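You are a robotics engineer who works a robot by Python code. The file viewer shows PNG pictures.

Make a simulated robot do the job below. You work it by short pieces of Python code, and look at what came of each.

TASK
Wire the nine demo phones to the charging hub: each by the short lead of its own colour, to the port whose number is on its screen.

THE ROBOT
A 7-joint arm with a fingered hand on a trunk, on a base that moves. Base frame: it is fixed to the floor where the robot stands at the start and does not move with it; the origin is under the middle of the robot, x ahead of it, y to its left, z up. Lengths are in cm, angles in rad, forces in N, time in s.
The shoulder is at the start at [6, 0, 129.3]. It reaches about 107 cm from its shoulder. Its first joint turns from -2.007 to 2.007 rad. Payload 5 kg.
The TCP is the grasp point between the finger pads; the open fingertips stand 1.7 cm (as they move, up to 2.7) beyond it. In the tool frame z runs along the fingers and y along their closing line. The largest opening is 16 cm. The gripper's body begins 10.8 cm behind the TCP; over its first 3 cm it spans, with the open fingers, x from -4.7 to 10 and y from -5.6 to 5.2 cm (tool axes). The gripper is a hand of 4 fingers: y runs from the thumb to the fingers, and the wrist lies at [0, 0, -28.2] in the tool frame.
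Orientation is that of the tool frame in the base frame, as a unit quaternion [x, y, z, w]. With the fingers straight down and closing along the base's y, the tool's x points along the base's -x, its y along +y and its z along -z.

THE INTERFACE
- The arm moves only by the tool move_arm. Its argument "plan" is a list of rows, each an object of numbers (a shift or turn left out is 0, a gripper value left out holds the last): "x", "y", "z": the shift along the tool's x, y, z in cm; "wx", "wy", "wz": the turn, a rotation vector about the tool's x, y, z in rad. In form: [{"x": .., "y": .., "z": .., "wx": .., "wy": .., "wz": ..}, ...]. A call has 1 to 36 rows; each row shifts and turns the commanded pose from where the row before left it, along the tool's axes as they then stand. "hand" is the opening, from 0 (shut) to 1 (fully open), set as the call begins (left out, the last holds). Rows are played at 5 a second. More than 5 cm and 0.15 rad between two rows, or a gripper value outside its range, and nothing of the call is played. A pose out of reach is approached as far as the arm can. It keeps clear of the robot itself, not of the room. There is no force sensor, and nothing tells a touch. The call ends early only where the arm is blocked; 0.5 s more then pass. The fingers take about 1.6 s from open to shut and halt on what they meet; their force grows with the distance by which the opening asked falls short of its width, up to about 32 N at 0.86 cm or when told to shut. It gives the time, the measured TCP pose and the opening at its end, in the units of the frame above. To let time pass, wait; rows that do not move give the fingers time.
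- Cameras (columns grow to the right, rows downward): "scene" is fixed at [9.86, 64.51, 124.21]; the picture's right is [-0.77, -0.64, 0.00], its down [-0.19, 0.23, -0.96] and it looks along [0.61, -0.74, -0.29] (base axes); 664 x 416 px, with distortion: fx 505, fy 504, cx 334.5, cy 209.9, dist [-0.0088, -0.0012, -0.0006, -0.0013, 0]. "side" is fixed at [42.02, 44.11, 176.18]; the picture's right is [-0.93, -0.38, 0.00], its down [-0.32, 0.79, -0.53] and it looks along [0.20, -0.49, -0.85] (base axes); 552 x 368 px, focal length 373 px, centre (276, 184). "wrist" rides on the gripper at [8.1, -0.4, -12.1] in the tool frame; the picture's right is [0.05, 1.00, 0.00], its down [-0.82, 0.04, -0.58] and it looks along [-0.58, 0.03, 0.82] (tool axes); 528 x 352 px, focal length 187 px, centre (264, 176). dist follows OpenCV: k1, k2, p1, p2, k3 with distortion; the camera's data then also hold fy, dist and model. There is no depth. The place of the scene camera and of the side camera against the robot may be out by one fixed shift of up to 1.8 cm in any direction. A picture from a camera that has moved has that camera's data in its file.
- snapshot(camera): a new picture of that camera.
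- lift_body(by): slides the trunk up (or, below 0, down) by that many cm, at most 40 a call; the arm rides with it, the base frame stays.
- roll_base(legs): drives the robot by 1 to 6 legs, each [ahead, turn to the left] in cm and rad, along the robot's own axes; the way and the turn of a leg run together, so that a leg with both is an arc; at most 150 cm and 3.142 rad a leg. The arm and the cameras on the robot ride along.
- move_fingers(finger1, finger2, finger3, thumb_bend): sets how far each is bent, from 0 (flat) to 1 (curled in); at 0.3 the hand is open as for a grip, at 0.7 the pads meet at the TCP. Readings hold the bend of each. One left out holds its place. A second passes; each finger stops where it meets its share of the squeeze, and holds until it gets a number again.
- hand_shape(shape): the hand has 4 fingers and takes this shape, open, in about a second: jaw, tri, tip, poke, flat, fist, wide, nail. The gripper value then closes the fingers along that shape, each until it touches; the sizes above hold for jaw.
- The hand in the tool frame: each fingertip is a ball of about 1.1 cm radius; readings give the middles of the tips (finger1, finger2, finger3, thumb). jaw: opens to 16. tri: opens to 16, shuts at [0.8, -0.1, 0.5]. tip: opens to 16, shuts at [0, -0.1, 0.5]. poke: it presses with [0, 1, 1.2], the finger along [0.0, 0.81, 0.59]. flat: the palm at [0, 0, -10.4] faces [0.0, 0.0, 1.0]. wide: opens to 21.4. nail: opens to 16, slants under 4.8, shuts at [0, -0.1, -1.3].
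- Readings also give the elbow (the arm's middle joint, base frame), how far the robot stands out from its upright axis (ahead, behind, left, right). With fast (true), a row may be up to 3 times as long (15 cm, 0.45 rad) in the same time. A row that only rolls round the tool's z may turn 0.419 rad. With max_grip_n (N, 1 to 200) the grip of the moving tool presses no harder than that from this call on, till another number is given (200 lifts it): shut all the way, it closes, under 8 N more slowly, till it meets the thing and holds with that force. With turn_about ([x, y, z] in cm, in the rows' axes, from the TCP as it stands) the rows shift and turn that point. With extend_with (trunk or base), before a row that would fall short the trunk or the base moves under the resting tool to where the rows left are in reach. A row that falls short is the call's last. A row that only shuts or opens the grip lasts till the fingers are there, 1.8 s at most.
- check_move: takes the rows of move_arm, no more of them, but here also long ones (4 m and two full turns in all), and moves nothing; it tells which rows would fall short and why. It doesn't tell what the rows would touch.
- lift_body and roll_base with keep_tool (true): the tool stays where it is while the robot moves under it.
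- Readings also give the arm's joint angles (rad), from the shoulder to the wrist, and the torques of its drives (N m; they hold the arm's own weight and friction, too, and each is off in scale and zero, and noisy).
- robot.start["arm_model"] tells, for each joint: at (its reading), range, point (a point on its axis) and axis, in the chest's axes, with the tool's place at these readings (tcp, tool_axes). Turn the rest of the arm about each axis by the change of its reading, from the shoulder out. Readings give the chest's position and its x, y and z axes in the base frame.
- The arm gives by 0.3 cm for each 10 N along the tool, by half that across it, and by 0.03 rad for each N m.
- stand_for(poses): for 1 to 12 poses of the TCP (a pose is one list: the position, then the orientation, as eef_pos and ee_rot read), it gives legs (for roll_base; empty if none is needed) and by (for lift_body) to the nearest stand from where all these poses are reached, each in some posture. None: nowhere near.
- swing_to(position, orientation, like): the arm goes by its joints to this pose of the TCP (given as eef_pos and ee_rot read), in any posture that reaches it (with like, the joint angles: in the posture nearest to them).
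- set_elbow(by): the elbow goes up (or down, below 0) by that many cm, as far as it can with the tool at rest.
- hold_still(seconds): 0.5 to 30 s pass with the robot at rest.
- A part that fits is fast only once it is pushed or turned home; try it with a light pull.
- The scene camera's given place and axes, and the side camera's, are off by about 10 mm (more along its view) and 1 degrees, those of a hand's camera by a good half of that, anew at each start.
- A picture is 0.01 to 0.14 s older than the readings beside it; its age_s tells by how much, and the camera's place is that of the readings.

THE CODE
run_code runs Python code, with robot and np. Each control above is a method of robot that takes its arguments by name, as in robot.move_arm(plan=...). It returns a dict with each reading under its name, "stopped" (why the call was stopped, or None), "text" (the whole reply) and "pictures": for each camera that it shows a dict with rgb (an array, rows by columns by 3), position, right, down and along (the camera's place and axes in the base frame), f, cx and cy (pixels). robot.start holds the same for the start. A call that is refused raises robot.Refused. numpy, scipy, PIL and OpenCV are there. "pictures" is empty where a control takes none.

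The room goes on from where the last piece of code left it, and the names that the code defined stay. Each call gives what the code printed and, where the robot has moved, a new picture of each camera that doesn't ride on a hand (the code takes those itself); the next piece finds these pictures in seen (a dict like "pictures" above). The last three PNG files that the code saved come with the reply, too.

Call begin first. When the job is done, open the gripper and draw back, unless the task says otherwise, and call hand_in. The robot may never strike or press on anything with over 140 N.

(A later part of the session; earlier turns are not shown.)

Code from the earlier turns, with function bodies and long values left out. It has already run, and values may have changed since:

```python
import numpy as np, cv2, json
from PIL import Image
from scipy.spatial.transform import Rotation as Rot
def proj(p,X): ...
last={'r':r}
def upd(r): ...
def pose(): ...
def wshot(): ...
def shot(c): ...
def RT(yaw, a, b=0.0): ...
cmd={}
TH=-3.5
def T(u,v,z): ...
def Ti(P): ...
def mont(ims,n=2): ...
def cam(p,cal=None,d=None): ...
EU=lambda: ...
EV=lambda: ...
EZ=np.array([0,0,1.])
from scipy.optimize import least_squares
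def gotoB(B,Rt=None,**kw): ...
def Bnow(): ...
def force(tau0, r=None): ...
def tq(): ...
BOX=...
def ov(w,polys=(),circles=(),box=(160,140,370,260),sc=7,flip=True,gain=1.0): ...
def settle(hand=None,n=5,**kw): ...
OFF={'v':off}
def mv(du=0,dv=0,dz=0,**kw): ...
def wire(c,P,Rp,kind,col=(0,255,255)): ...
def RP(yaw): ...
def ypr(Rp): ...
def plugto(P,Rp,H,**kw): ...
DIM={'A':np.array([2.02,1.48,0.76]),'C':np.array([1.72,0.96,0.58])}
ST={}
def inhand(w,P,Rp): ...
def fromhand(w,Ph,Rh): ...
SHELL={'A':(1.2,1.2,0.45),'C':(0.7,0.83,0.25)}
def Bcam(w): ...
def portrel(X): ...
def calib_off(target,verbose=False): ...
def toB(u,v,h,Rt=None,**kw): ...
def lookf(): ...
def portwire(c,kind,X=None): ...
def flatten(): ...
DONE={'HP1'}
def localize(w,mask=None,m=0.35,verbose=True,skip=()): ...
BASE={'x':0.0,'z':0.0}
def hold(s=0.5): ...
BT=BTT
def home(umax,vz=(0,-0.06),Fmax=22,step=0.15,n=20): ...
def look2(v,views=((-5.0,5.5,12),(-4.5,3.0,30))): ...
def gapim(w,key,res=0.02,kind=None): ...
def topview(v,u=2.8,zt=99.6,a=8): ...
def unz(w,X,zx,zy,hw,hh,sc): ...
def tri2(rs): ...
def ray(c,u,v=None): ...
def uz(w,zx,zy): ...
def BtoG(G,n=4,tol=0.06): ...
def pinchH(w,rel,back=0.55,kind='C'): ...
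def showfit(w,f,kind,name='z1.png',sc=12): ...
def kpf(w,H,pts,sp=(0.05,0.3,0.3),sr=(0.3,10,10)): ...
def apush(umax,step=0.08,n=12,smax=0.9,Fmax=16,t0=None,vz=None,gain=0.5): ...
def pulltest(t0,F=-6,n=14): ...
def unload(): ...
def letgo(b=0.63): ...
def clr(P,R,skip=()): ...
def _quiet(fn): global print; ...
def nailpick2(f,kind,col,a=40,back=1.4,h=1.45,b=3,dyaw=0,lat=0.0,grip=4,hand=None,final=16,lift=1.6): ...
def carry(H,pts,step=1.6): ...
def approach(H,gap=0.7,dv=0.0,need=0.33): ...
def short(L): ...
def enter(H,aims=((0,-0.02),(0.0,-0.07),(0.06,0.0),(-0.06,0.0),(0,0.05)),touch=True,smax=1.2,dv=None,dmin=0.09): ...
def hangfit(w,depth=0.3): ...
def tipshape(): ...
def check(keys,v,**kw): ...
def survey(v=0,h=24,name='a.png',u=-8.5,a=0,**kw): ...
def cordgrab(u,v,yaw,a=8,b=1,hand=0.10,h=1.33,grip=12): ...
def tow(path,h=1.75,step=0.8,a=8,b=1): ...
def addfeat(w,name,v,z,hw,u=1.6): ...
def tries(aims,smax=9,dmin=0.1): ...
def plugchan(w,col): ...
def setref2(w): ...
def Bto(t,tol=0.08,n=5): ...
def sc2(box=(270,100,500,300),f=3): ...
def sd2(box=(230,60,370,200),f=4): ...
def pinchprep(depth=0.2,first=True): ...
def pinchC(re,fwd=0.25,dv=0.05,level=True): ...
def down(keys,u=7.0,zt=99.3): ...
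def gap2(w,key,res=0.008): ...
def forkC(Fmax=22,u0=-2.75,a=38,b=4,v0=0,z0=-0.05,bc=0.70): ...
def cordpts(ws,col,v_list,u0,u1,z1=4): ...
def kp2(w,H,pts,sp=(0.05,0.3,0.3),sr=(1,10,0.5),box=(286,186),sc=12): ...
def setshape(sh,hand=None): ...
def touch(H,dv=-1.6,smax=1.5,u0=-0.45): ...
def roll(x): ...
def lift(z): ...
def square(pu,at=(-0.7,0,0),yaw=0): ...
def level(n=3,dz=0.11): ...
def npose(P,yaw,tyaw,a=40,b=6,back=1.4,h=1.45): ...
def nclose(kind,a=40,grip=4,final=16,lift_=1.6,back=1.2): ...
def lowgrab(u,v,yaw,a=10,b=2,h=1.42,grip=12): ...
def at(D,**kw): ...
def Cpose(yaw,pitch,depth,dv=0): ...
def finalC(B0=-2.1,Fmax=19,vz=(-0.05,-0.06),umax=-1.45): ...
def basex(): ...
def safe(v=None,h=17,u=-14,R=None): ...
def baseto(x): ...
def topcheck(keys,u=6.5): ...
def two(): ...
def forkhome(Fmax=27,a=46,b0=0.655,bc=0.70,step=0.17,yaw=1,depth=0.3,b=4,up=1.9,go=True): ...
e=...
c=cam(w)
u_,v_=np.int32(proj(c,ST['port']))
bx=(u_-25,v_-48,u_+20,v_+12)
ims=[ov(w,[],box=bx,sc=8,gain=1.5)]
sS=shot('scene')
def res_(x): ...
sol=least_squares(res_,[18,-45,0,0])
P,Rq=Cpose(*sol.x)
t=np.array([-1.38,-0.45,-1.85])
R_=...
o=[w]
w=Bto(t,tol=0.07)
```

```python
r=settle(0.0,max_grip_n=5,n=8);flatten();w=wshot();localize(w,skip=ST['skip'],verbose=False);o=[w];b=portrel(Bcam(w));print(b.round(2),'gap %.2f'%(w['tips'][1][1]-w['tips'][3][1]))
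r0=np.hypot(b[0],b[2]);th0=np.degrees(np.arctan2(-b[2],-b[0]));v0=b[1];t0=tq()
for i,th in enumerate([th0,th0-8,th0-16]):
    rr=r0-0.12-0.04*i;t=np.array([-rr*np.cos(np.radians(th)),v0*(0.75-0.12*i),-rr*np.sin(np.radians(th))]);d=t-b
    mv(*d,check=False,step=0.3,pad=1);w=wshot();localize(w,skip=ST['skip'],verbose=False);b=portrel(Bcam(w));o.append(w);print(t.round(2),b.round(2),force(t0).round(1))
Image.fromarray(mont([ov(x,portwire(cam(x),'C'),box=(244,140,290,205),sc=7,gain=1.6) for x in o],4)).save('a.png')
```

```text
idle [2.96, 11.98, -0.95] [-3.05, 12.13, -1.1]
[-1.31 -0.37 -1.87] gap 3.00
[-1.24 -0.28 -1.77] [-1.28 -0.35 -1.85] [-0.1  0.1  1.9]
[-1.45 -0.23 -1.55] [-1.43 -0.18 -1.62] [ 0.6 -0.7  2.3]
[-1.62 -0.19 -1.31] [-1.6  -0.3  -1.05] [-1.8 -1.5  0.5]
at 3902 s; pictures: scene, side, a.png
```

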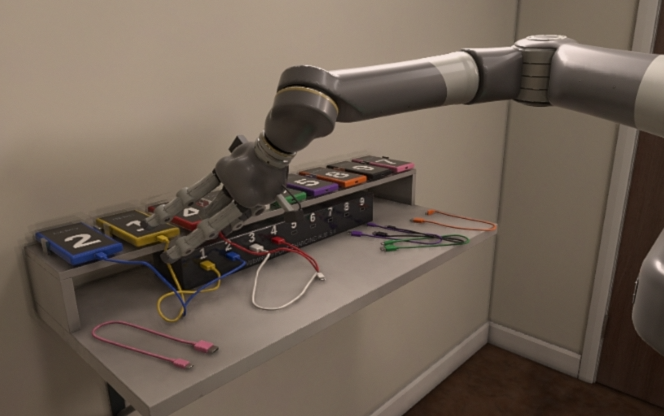

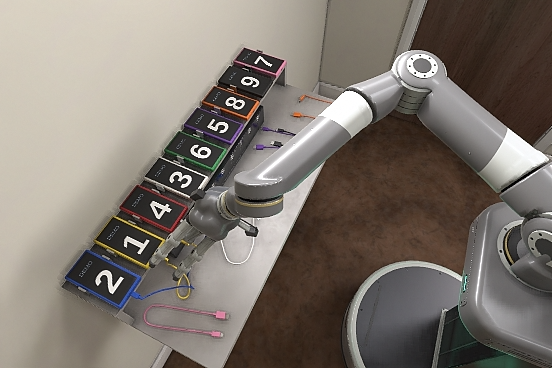

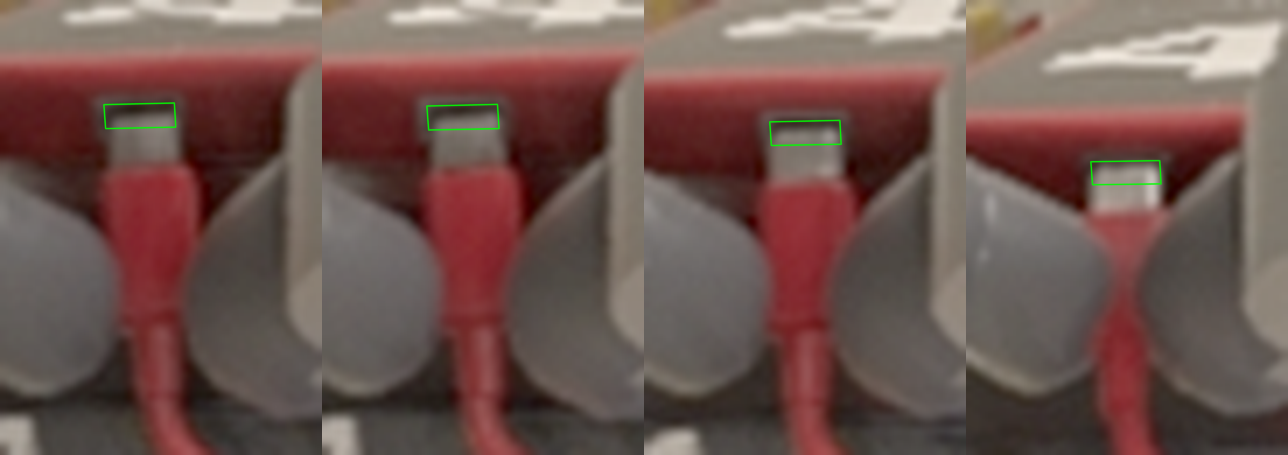

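```python
print('gap %.2f'%(w['tips'][1][1]-w['tips'][3][1]));o=[w];s=[sc2((190,205,260,255),8)]
settle(0.06,max_grip_n=5);o.append(wshot());settle(0.11,max_grip_n=10);flatten();w=wshot();localize(w,skip=ST['skip'],verbose=False);o.append(w);print(portrel(Bcam(w)))
s.append(sc2((190,205,260,255),8))
Image.fromarray(mont([ov(x,box=(244,140,290,205),sc=7,gain=1.6) for x in o],3)).save('a.png');Image.fromarray(mont(s,2)).save('z2.png')
```

```text
gap 2.42
  idle [2.92, 12.78, -1.76] [-3.06, 12.68, -1.71]
[-1.66 -0.19 -1.06]
at 3909 s; pictures: scene, side, a.png, z2.png
```

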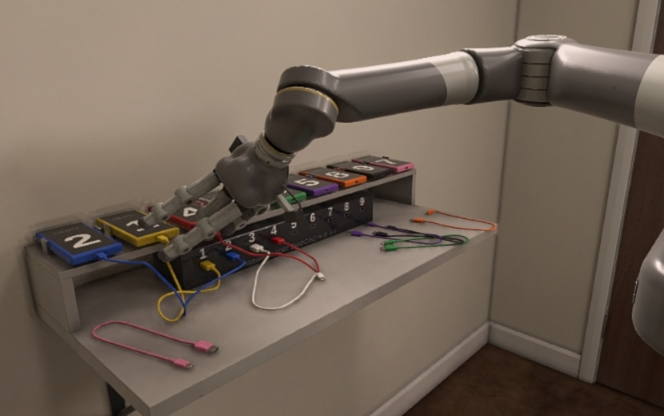

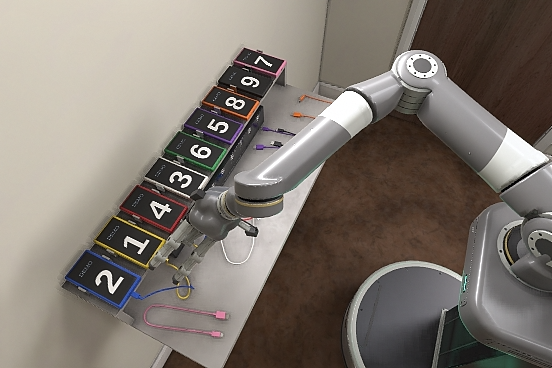

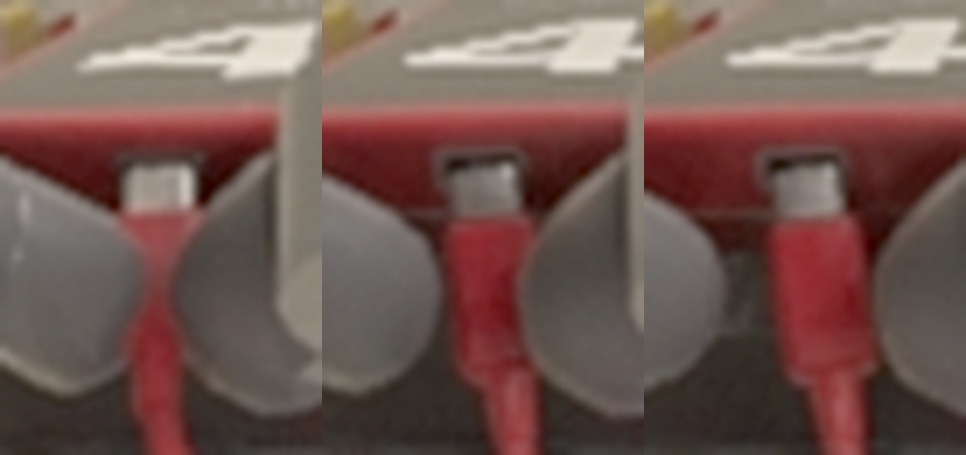

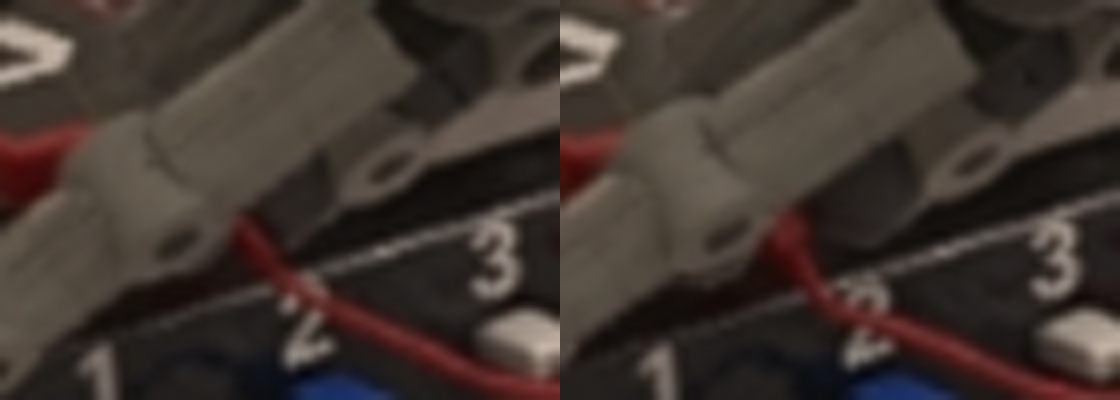

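```python
gotoB(cmd['P']+cmd['R'].apply(BT),RT(TH+4,40,5),pad=1,check=False)
t=np.array([-1.22,-0.42,-1.92]);w=Bto(t+[-0.3,0,0.1],tol=0.1,n=3);w=Bto(t,tol=0.06);o=[w]
r=settle(0.0,max_grip_n=5,n=8);r=settle(0.0,max_grip_n=14);flatten();w=wshot();localize(w,skip=ST['skip'],verbose=False);o.append(w);b=portrel(Bcam(w));g0=w['tips'][1][1]-w['tips'][3][1];print(b.round(2),'gap %.2f'%g0)
r0=np.hypot(b[0],b[2]);th0=np.degrees(np.arctan2(-b[2],-b[0]));v0=b[1];t0=tq()
def lever(ths,rs,vs):
    global b,w
    for th,rr,vv in zip(ths,rs,vs):
        t=np.array([-rr*np.cos(np.radians(th)),vv,-rr*np.sin(np.radians(th))]);d=t-b
        mv(*d,check=False,step=0.3,pad=1);w=wshot();localize(w,skip=ST['skip'],verbose=False);b=portrel(Bcam(w));o.append(w);g=w['tips'][1][1]-w['tips'][3][1];print(t.round(2),b.round(2),force(t0).round(1),'gap %.2f'%g)
        if g<g0-0.15: break
lever([th0-6,th0-12,th0-18,th0-24],[r0-0.02,r0-0.04,r0-0.06,r0-0.08],[v0*0.85,v0*0.7,v0*0.55,v0*0.4])
Image.fromarray(mont([ov(x,portwire(cam(x),'C'),box=(244,140,290,205),sc=5,gain=1.6) for x in o],len(o))).save('a.png')
```

```text
B [-1.45 -0.41 -1.82] ['H1', 'H2', 'H3', 'H5', 'HP5', 'Pgreen']
  B [-1.31 -0.39 -1.94] ['H1', 'H2', 'H3', 'H5', 'HP5']
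  idle [3.01, 12.2, -1.3] [-3.04, 12.51, -1.59]
[-1.28 -0.44 -1.94] gap 2.97
[-1.47 -0.37 -1.78] [-1.48 -0.41 -1.83] [-0.5 -1.1  0.4] gap 2.97
[-1.63 -0.31 -1.6 ] [-1.6  -0.29 -1.57] [ 0.2  0.1 -0.4] gap 2.97
[-1.77 -0.24 -1.41] [-1.68 -0.15 -1.43] [-2.  -0.4  2.3] gap 2.97
[-1.89 -0.18 -1.21] [-1.98 -0.2  -1.14] [ 0.8  1.1 -0.4] gap 2.97
at 3923 s; pictures: scene, side, a.png
```

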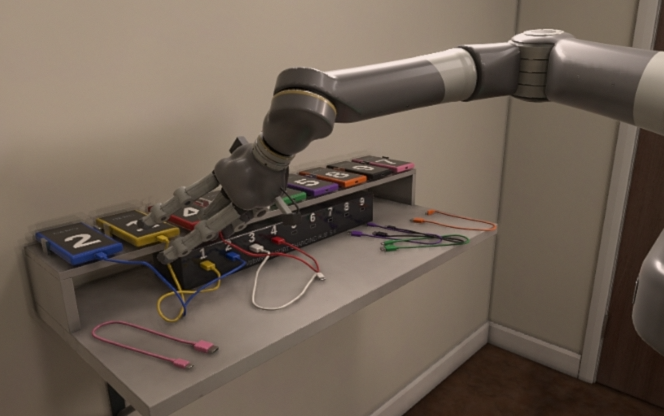

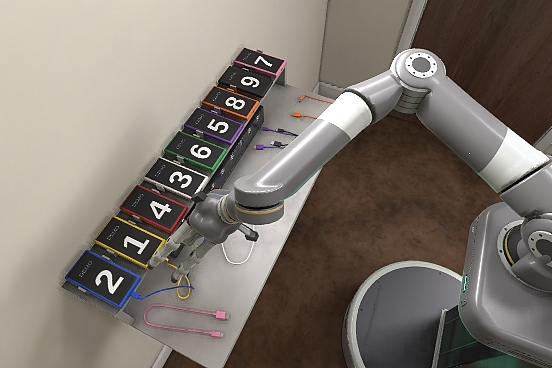

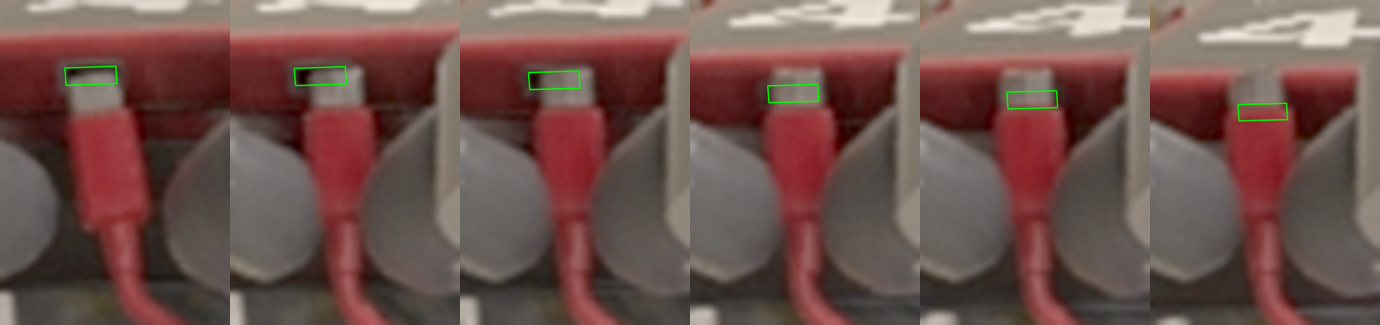

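```python
Bw=Bcam(w);Rq=RP(4)*Rot.from_euler('y',-57,degrees=True);P=Bw+Rq.apply([0.6,0,0]);Hc=inhand(w,P,Rq);c=cam(w)
ims=[ov(w,wire(c,P,Rq,'C'),box=(244,140,290,205),sc=7,gain=1.6)]
mv(-3,0,0.5,step=1,check=False);toB(-5,10,9.5,RT(TH+8,10,3),step=1.2,rstep=0.08,pad=1);hold();w=calib_off(None);print(w.get('ob'))
for a,B in [(10,(-0.1,92.05)),(10,(-0.35,93.45)),(38,(-0.35,93.45))]:
    R_=RT(TH+8,a,3);print(a,clr(T(B[0],10,B[1])-R_.apply(BT),R_))
ims.append(ov(w,wire(cam(w),*fromhand(w,*Hc),'C'),box=(244,140,290,205),sc=7,gain=1.6));print(ypr(fromhand(w,*Hc)[1]))
Image.fromarray(mont(ims,2)).save('a.png');Image.fromarray(sc2((200,190,320,280),8)).save('z2.png')
```

```text
['Pred', 'Dred', 'Pwhite', 'Dwhite', 'H5', 'HP5', 'Pgreen', 'H6', 'HP6', 'HP7']
10 {'hub/thumb': 0.01, 'shelf/f3': -0.04, 'phones/f3': -0.48, 'plug Pyellow/f3': 1.46}
10 {'hub/thumb': 0.94, 'shelf/thumb': 0.56, 'phones/f3': -0.22}
38 {'hub/thumb': 0.95, 'shelf/thumb': 0.6, 'phones/thumb': 0.77}
[11.2  27.2  -1.66]
at 3927 s; pictures: scene, side, a.png, z2.png
```

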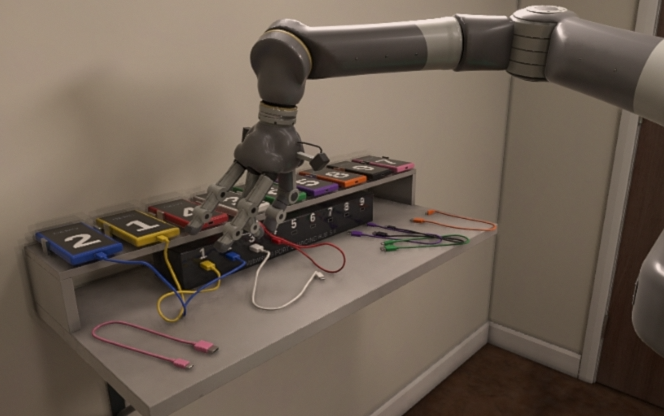

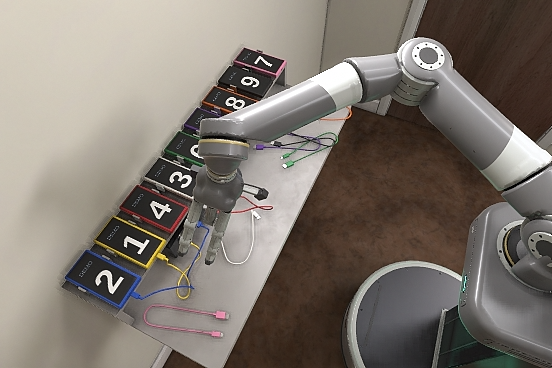

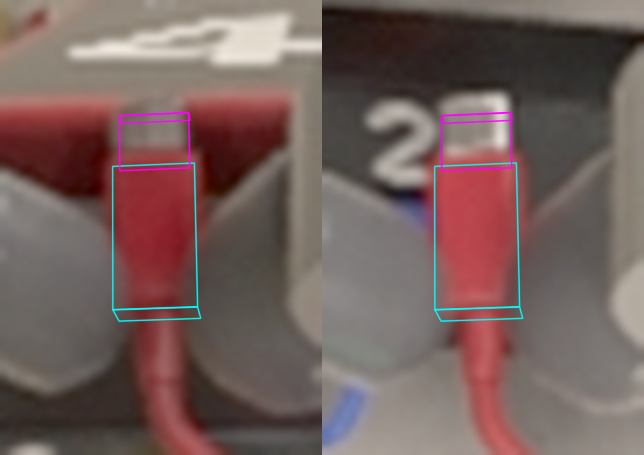

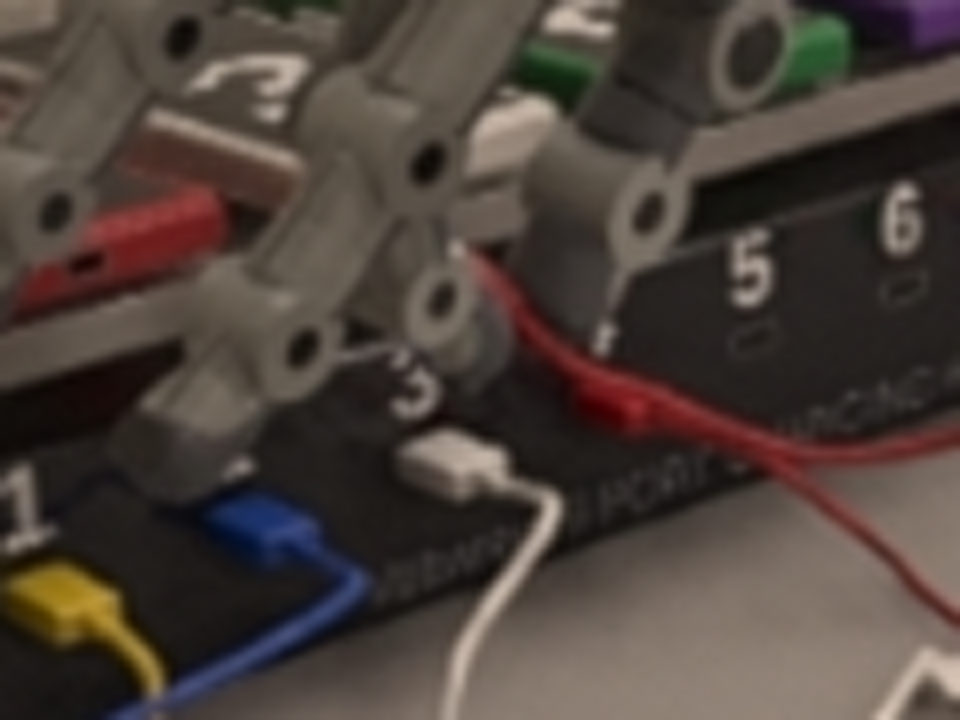

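```python
Bw=Bcam(w);Rq=RP(8)*Rot.from_euler('y',-33,degrees=True);P=Bw+Rq.apply([0.78,0,0]);Hc=inhand(w,P,Rq)
Lh=DIM['C'][0]/2;Ls=Lh+SHELL['C'][0];print(SHELL)
pts=[((Ls,0.41,0.12),(119,98)),((Ls,-0.41,0.12),(189,93)),((Lh,0.46,0.25),(107,152)),((Lh,-0.46,0.25),(200,148)),((-Lh,0,0.27),(158,300))]
Hc=kp2(w,Hc,pts,sp=(0.2,0.2,0.12),sr=(3,4,4),box=(290,205),sc=7);P,Rq=fromhand(w,*Hc);print(ypr(Rq),Rq.inv().apply(P-Bw))
ims=[ov(w,wire(cam(w),P,Rq,'C'),box=(244,140,290,205),sc=7,gain=1.6)]
toB(-9,12,12.5,step=1.2)
r=upd(robot.roll_base(legs=[[8.0,0]],keep_tool=True));cmd['P'],cmd['R']=pose();OFF['v']=np.zeros(3);BASE['x']=basex();print(r['stopped'],BASE,Ti(Bnow()))
for a in (-8,-14,-20):
    R_=RT(TH,a,4);print(a,ypr(R_*Hc[1]).round(1) if hasattr(ypr(R_*Hc[1]),'round') else ypr(R_*Hc[1]),clr(ST['port']-1.6*EU()-R_.apply(BT),R_))
toB(-5,16.3,11.5,RT(TH,-12,4),step=1.2,rstep=0.08,pad=1);hold();w=calib_off(None);print(w.get('ob'),last['r']['joint angles'])
ims.append(ov(w,wire(cam(w),*fromhand(w,*Hc),'C'),box=(244,140,290,205),sc=7,gain=1.6))
Image.fromarray(mont(ims,2)).save('a.png');Image.fromarray(sc2((160,170,280,260),8)).save('z2.png');Image.fromarray(ov(w,box=(150,100,380,280),sc=4,gain=1.3)).save('z1.png')
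```

```text
{'A': (1.0, 1.2, 0.45), 'C': (0.7, 0.83, 0.25)}
  kp dx [-0.08 -0.01  0.24] [ 0.7 -0.3  3.1] res [ 0.09  0.19  0.06 -0.05 -1.   -0.05  0.83 -0.12  0.02  0.03]
[11.68 33.29 -1.29] [ 0.7  -0.04  0.24]
None {'x': 7.95, 'z': np.float64(-0.14692008558846342)} [-9.02 12.01 97.57]
-8 [ 3.6 15.3  1.2] {'shelf/thumb': 0.93, 'phones/thumb': 0.17}
-14 [4.  9.3 1.6] {'shelf/thumb': 0.92, 'phones/thumb': 0.03}
-20 [4.3 3.3 2.1] {'shelf/thumb': 0.91, 'phones/thumb': -0.12, 'wall/wrist': 1.08}
['H1', 'Dred', 'Dgreen'] [0.447, 1.312, 1.454, 1.326, -1.719, 1.946, -1.3]
at 3933 s; pictures: scene, side, a.png, z2.png, z1.png
```

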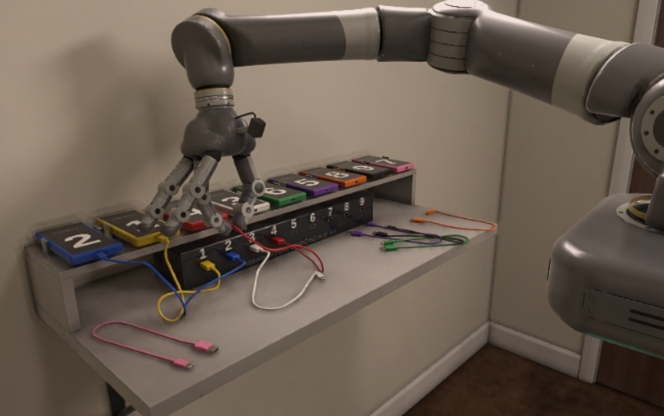

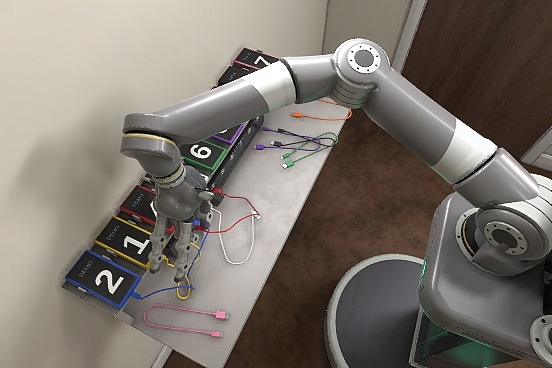

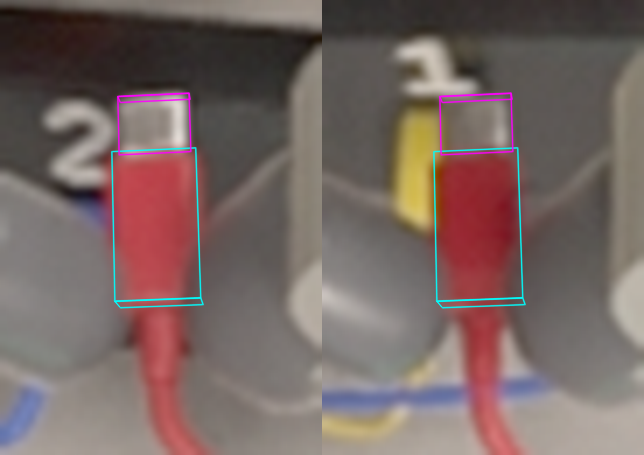

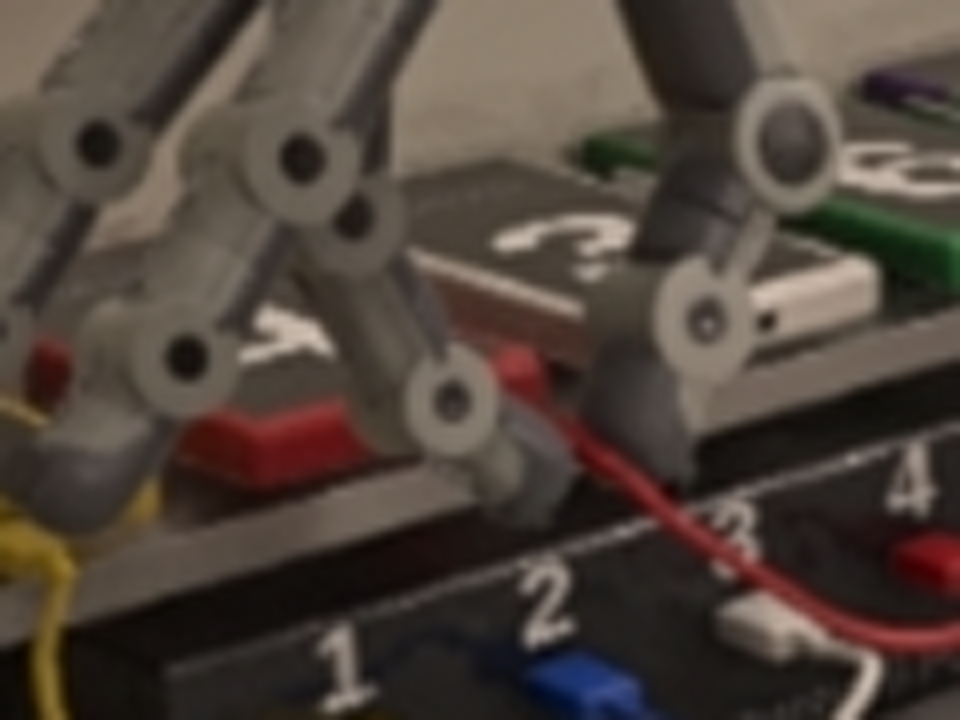

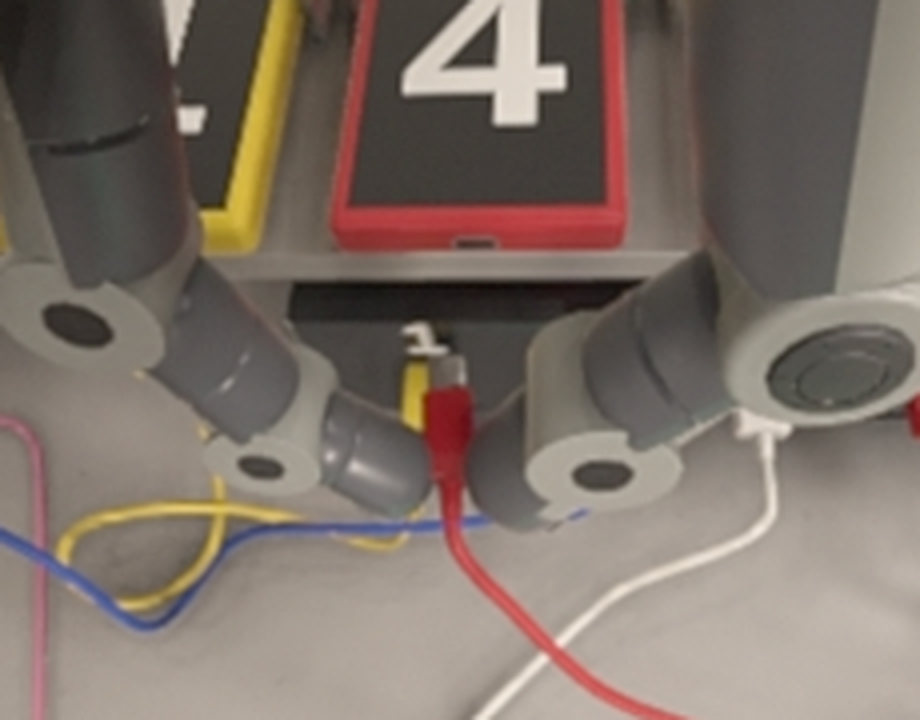

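```python
ST['H']=Hc;ST['skip']=tuple(DONE)+('Pred',)
R_=RT(TH-3,-12,3);Rp=R_*Hc[1];print(ypr(Rp));Lt=DIM['C'][0]/2+SHELL['C'][0]
plugto(ST['port']-1.2*EU()-Rp.apply([Lt,0,0]),Rp,Hc,step=0.8,pad=1);hold();w,e=lookf();print(e.round(2),w.get('ob'));o=[w]
def zoomC(o,name='a.png',box=(252,176,284,210),sc=8):
    Image.fromarray(mont([ov(x,portwire(cam(x),'C'),box=box,sc=sc,gain=1.4) for x in o]+[ov(x,box=box,sc=sc,gain=1.4) for x in o],len(o))).save(name)
mv(*(np.array([-0.5,0,0])-e),check=False,step=0.4,pad=1);hold();w,e=lookf();print(e.round(2),w.get('ob'));o.append(w)
mv(*(np.array([-0.35,0,0])-e),check=False,step=0.4,pad=1);hold();w,e=lookf();print(e.round(2),w.get('ob'));o.append(w)
zoomC(o);Image.fromarray(sc2((180,190,260,250),12)).save('z2.png')
```

```text
[ 1.06 11.22  0.49]
Traceback (most recent call last):
  File "code457", line 3, in <module>
    plugto(ST['port']-1.2*EU()-Rp.apply([Lt,0,0]),Rp,Hc,step=0.8,pad=1);hold();w,e=lookf();print(e.round(2),w.get('ob'));o=[w]
    ~~~~~~^^^^^^^^^^^^^^^^^^^^^^^^^^^^^^^^^^^^^^^^^^^^^^^^^^^^^^^^^^^^^
  File "code30", line 23, in plugto
    Rt=Rp*H[1].inv();return goto(np.array(P)-Rt.apply(H[0])-OFF['v'],Rt,**kw)
                            ~~~~^^^^^^^^^^^^^^^^^^^^^^^^^^^^^^^^^^^^^^^^^^^^^
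  File "code130", line 5, in goto
    r=_goto1(P,Rt,**kw);p,R=pose()
  File "code81", line 21, in goto
    if d<min(-0.15,d0-0.02): raise RuntimeError('would touch %s %.2f at t=%.2f'%(k,d,t))
                             ^^^^^^^^^^^^^^^^^^^^^^^^^^^^^^^^^^^^^^^^^^^^^^^^^^^^^^^^^^^
RuntimeError: would touch f3/phones -0.48 at t=1.00
at 3933 s; pictures: none, as the robot has not moved
```

```python
BOX['phones']=tuple(list(BOX['phones'][:5])+[96.45])
R_=RT(TH-2,-14,5.5);Rp=R_*Hc[1];print(ypr(Rp));Lt=DIM['C'][0]/2+SHELL['C'][0]
Pp=ST['port']-Rp.apply([Lt,0,0]);print(clr(Pp-R_.apply(Hc[0]),R_))
plugto(Pp-1.2*EU()+0.1*EZ,Rp,Hc,step=0.8,pad=1);hold();w,e=lookf();print(e.round(2),w.get('ob'));o=[w]
def zoomC(o,name='a.png',box=(252,176,284,210),sc=8):
    Image.fromarray(mont([ov(x,portwire(cam(x),'C'),box=box,sc=sc,gain=1.4) for x in o]+[ov(x,box=box,sc=sc,gain=1.4) for x in o],len(o))).save(name)
mv(*(np.array([-0.6,0,0])-e),check=False,step=0.4,pad=1);hold();w,e=lookf();print(e.round(2),w.get('ob'));o.append(w)
mv(*(np.array([-0.4,0,0])-e),check=False,step=0.4,pad=1);hold();w,e=lookf();print(e.round(2),w.get('ob'));o.append(w)
zoomC(o);Image.fromarray(sc2((160,180,260,250),10)).save('z2.png')
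```

```text
[1.73 9.4  3.16]
{'shelf/thumb': 1.31, 'phones/f3': 0.17}
[-1.13 -0.11 -0.01] ['Dred']
[-0.57  0.07 -0.05] ['Dred']
[-0.46 -0.02  0.14] ['Dred']
at 3937 s; pictures: scene, side, a.png, z2.png
```

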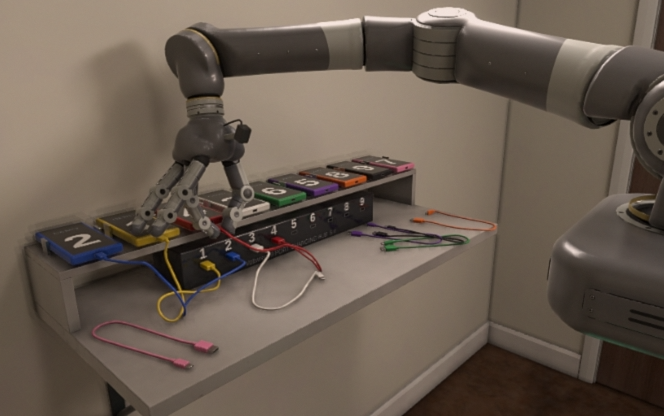

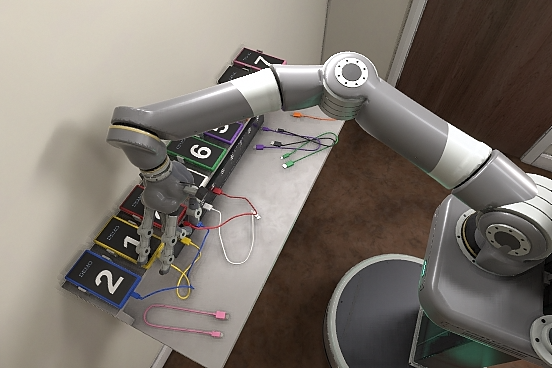

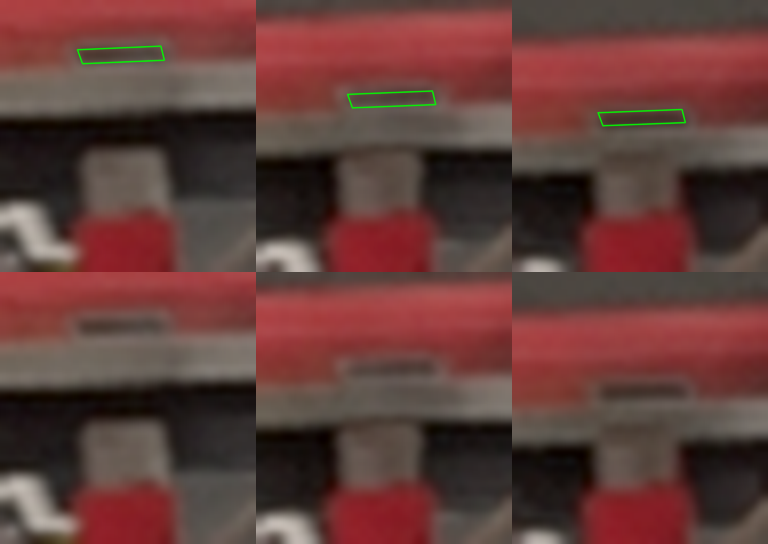

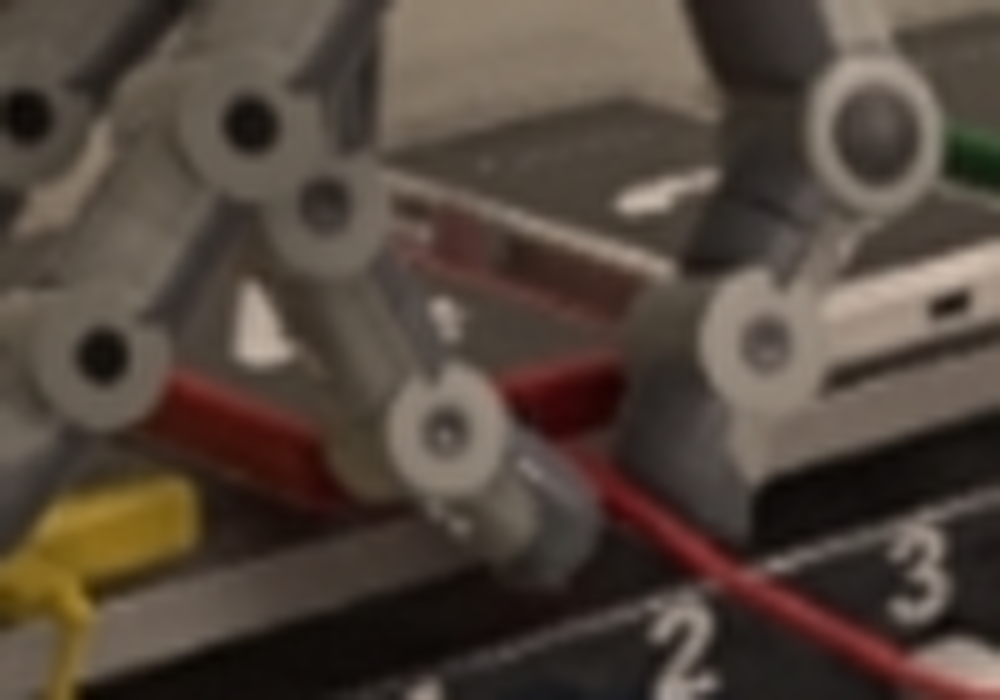

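```python
def ppx(w): 
    q=proj(cam(w),ST['port']);return np.array([(284-q[0])*8,(210-q[1])*8])
def creep(n=12,step=0.08,Fmax=3.0,t0=None):
    t0=tq() if t0 is None else t0;o=[];L=[]
    for i in range(n):
        r=roll(step);w,e=lookf();F=force(t0);o.append(w);L.append((*e,*ppx(w),*F))
        if r.get('stopped'): print('stopped');break
        if F[0]>Fmax and (len(L)>1 and L[-2][5]>Fmax*0.5): break
    for l in L: print('%.2f %.2f %.2f | px %.0f %.0f | F %.1f %.1f %.1f'%l)
    return o,t0
o,t0=creep(n=9);zoomC(o[-5:])
```

```text
-0.29 -0.01 0.04 | px 129 129 | F 0.5 0.7 -0.5
-0.23 0.00 0.09 | px 131 136 | F 0.6 0.5 -0.1
-0.11 0.01 0.08 | px 131 146 | F 0.7 -0.2 -0.0
-0.08 0.05 0.08 | px 134 148 | F 3.0 0.1 -0.1
-0.06 0.07 0.05 | px 136 148 | F 3.2 -0.0 1.1
at 3940 s; pictures: scene, side, a.png
```

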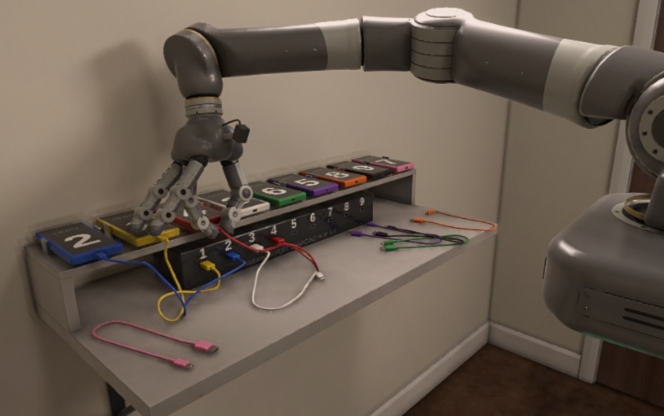

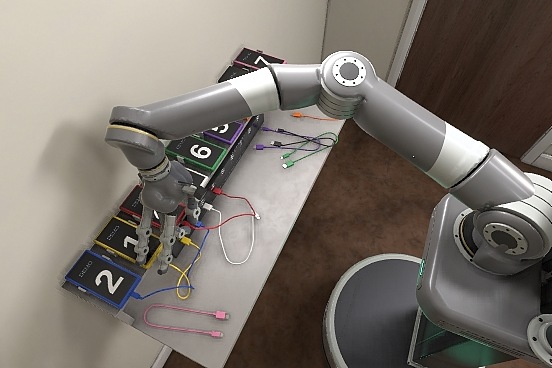

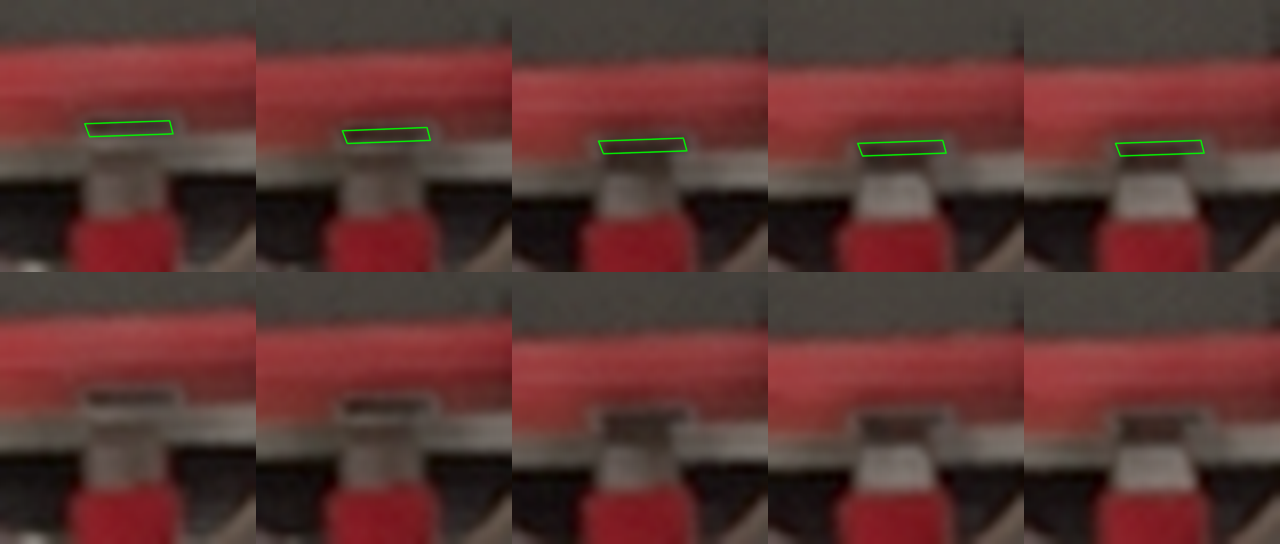

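```python
roll(-0.45);lift(0.14);mv(0,-0.05,0,check=False);hold();w,e=lookf();print(e.round(2),ppx(w).round())
o,t0=creep(n=10);zoomC(o[-5:])
```

```text
[-0.41 -0.03  0.09] [128. 120.]
-0.24 0.01 0.03 | px 130 132 | F 0.2 0.1 0.7
-0.13 0.01 0.02 | px 130 141 | F -0.1 0.1 0.9
-0.06 0.01 0.05 | px 130 149 | F 0.6 -0.8 1.3
-0.03 0.05 0.03 | px 134 150 | F 1.8 -0.1 0.9
0.00 0.08 -0.02 | px 136 151 | F 3.4 0.1 1.2
at 3946 s; pictures: scene, side, a.png
```

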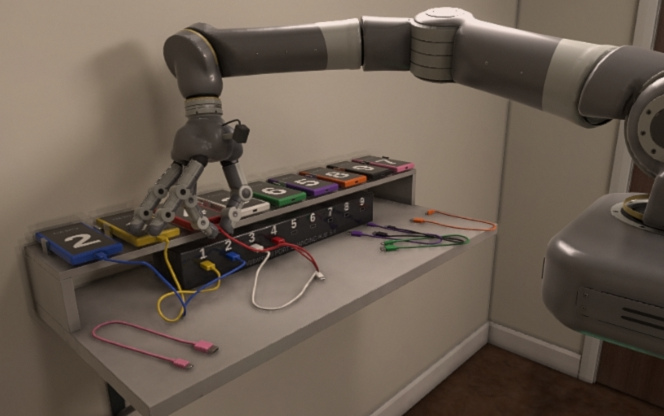

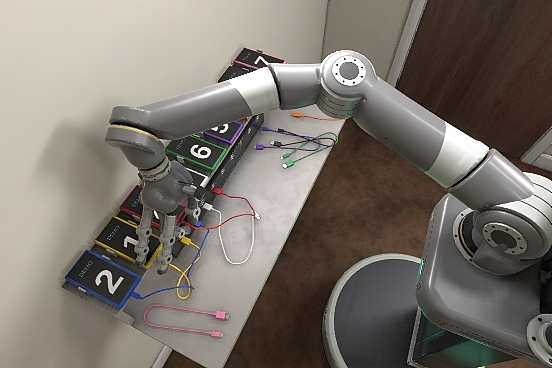

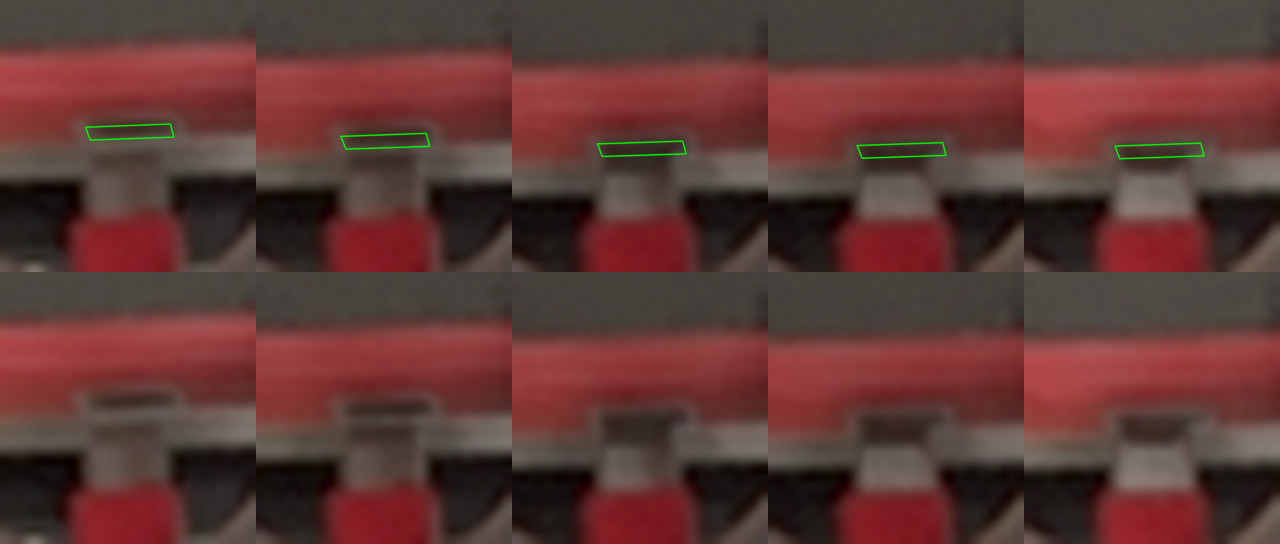

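```python
roll(-0.35);w,e=lookf();print(e.round(2),ppx(w).round(1),last['r']['eef_pos']);lift(0.14);w,e=lookf();print(e.round(2),ppx(w).round(1),last['r']['eef_pos'])
o,t0=creep(n=10);zoomC(o[-5:])
```

```text
[-0.38  0.06  0.02] [135.6 119. ] [76.12, 16.56, 95.52]
[-0.41  0.05  0.11] [135.3 121. ] [76.02, 16.43, 95.73]
-0.20 0.07 0.05 | px 136 136 | F -0.1 0.8 -1.0
-0.08 0.09 0.01 | px 137 145 | F 0.6 1.4 -0.7
-0.03 0.10 0.03 | px 139 150 | F 1.3 -0.4 -0.1
-0.09 0.12 0.11 | px 141 148 | F 2.7 -0.5 -0.2
-0.06 0.15 0.06 | px 144 149 | F 3.9 0.7 -0.4
at 3950 s; pictures: scene, side, a.png
```

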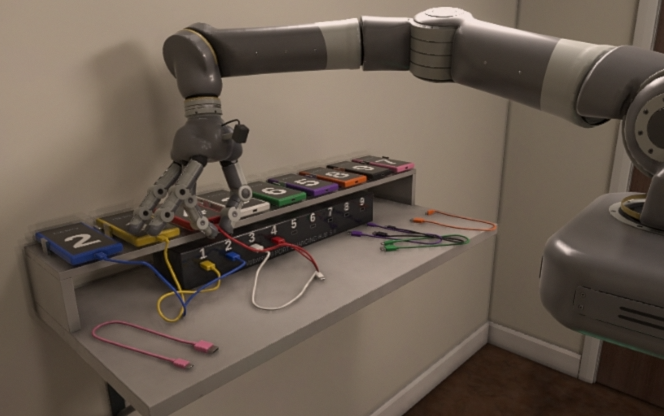

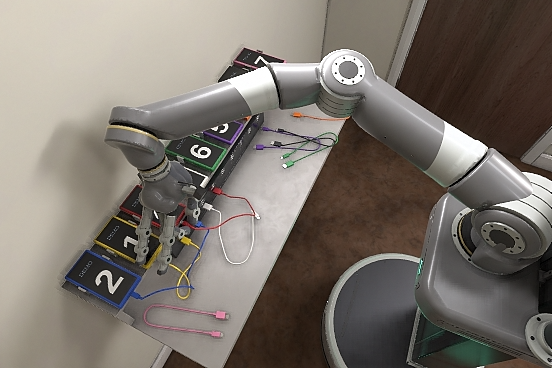

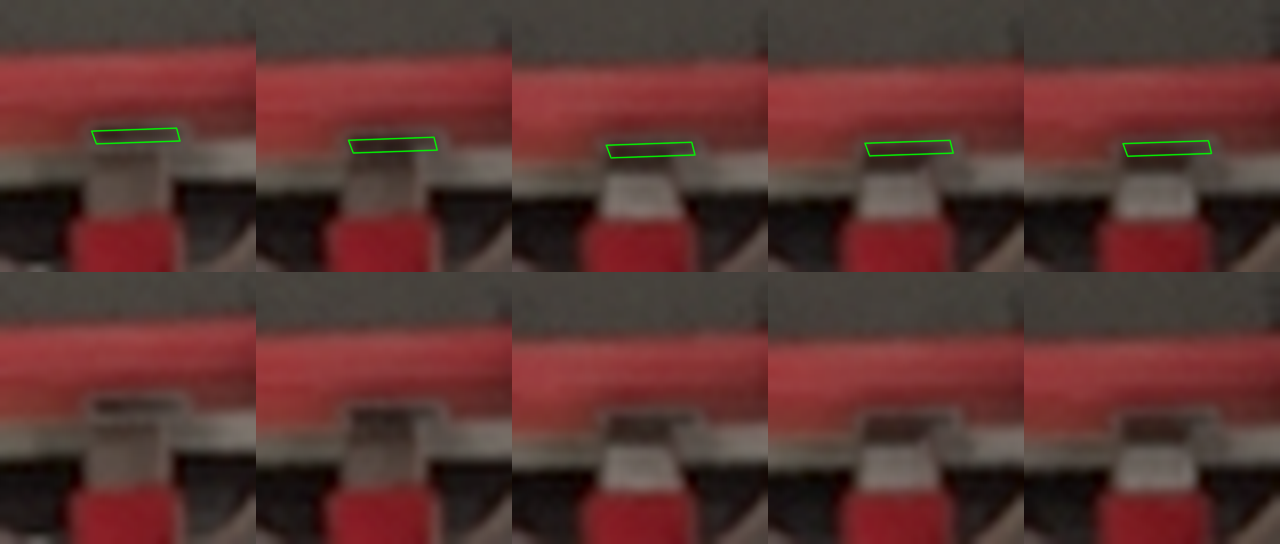

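```python
roll(-0.3);w,e=lookf();p0=ppx(w);print(e.round(2),p0.round(1))
for i in range(4):
    d=np.array([0,-0.02,0.23])-e
    if abs(d[1])<0.025 and abs(d[2])<0.04: break
    mv(0,0.8*d[1],0.8*d[2],check=False);hold();w,e=lookf();print(e.round(2),ppx(w).round(1))
o,t0=creep(n=10);zoomC(o[-5:])
```

```text
[-0.37  0.12  0.12] [142.5 124.8]
[-0.35  0.07  0.09] [137.4 124.5]
[-0.37 -0.01  0.37] [133.3 135.6]
[-0.18  0.03  0.06] [132.2 138.6]
[-0.26 -0.05  0.16] [126.5 136.3]
-0.26 -0.05 0.16 | px 127 136 | F -0.4 -1.1 0.8
-0.15 -0.03 0.14 | px 128 145 | F -0.3 -0.5 0.1
-0.14 -0.04 0.23 | px 128 149 | F -0.1 -1.1 1.0
-0.09 -0.03 0.26 | px 129 155 | F 1.5 -0.5 0.9
-0.04 -0.02 0.26 | px 130 159 | F 1.9 -1.0 1.5
0.13 0.03 0.09 | px 132 167 | F 2.8 0.1 0.3
0.14 0.04 0.05 | px 133 167 | F 4.0 0.8 -0.7
at 3959 s; pictures: scene, side, a.png
```

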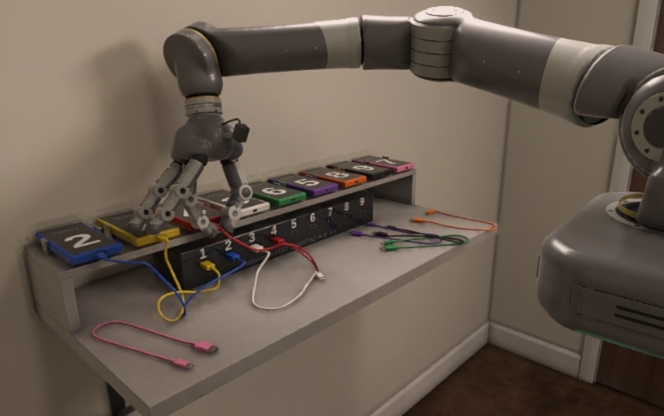

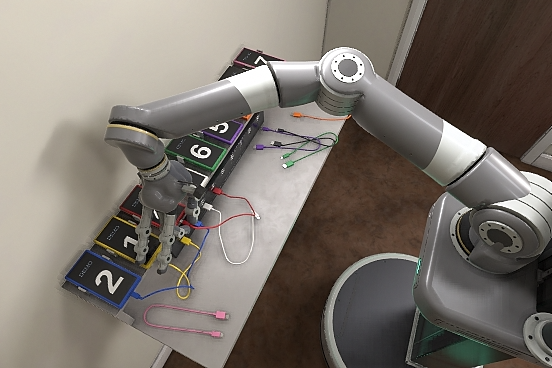

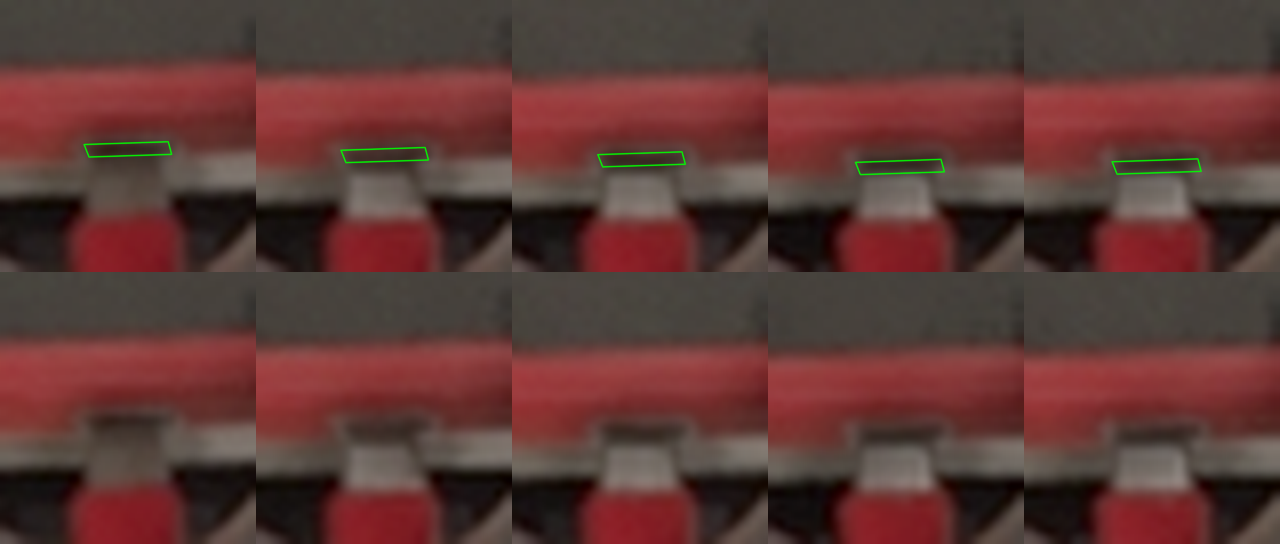

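```python
def armsteps(steps,t0,Fmax=12,pmax=999):
    o=[]
    for d in steps:
        mv(*d,check=False);w,e=lookf();F=force(t0);o.append(w);p=ppx(w);print('%.2f %.2f %.2f | px %.0f %.0f | F %.1f %.1f %.1f | gap %.2f'%(*e,*p,*F,w['tips'][1][1]-w['tips'][3][1]))
        if F[0]>Fmax or p[1]>pmax: break
    return o
o=armsteps([(0.08,-0.02,0.14)]*3,t0)
settle(0.0,max_grip_n=30);flatten()
o+=armsteps([(0.12,0,0.0)]*5,t0,Fmax=10)
zoomC(o[-6:],box=(252,160,284,205),sc=7)
```

```text
0.07 0.02 0.10 | px 132 162 | F 1.8 0.3 0.8 | gap 2.93
-0.04 0.01 0.39 | px 135 165 | F 4.6 0.6 0.4 | gap 2.93
0.02 -0.01 0.46 | px 134 173 | F 5.5 1.5 1.4 | gap 2.93
  idle [3.02, 12.28, -1.28] [-2.96, 12.78, -1.75]
0.10 -0.01 0.49 | px 133 180 | F 7.6 1.2 1.1 | gap 2.68
0.24 0.03 0.37 | px 135 188 | F 8.7 -0.6 0.9 | gap 2.68
0.30 0.04 0.39 | px 136 194 | F 11.3 0.6 2.1 | gap 2.68
at 3966 s; pictures: scene, side, a.png
```

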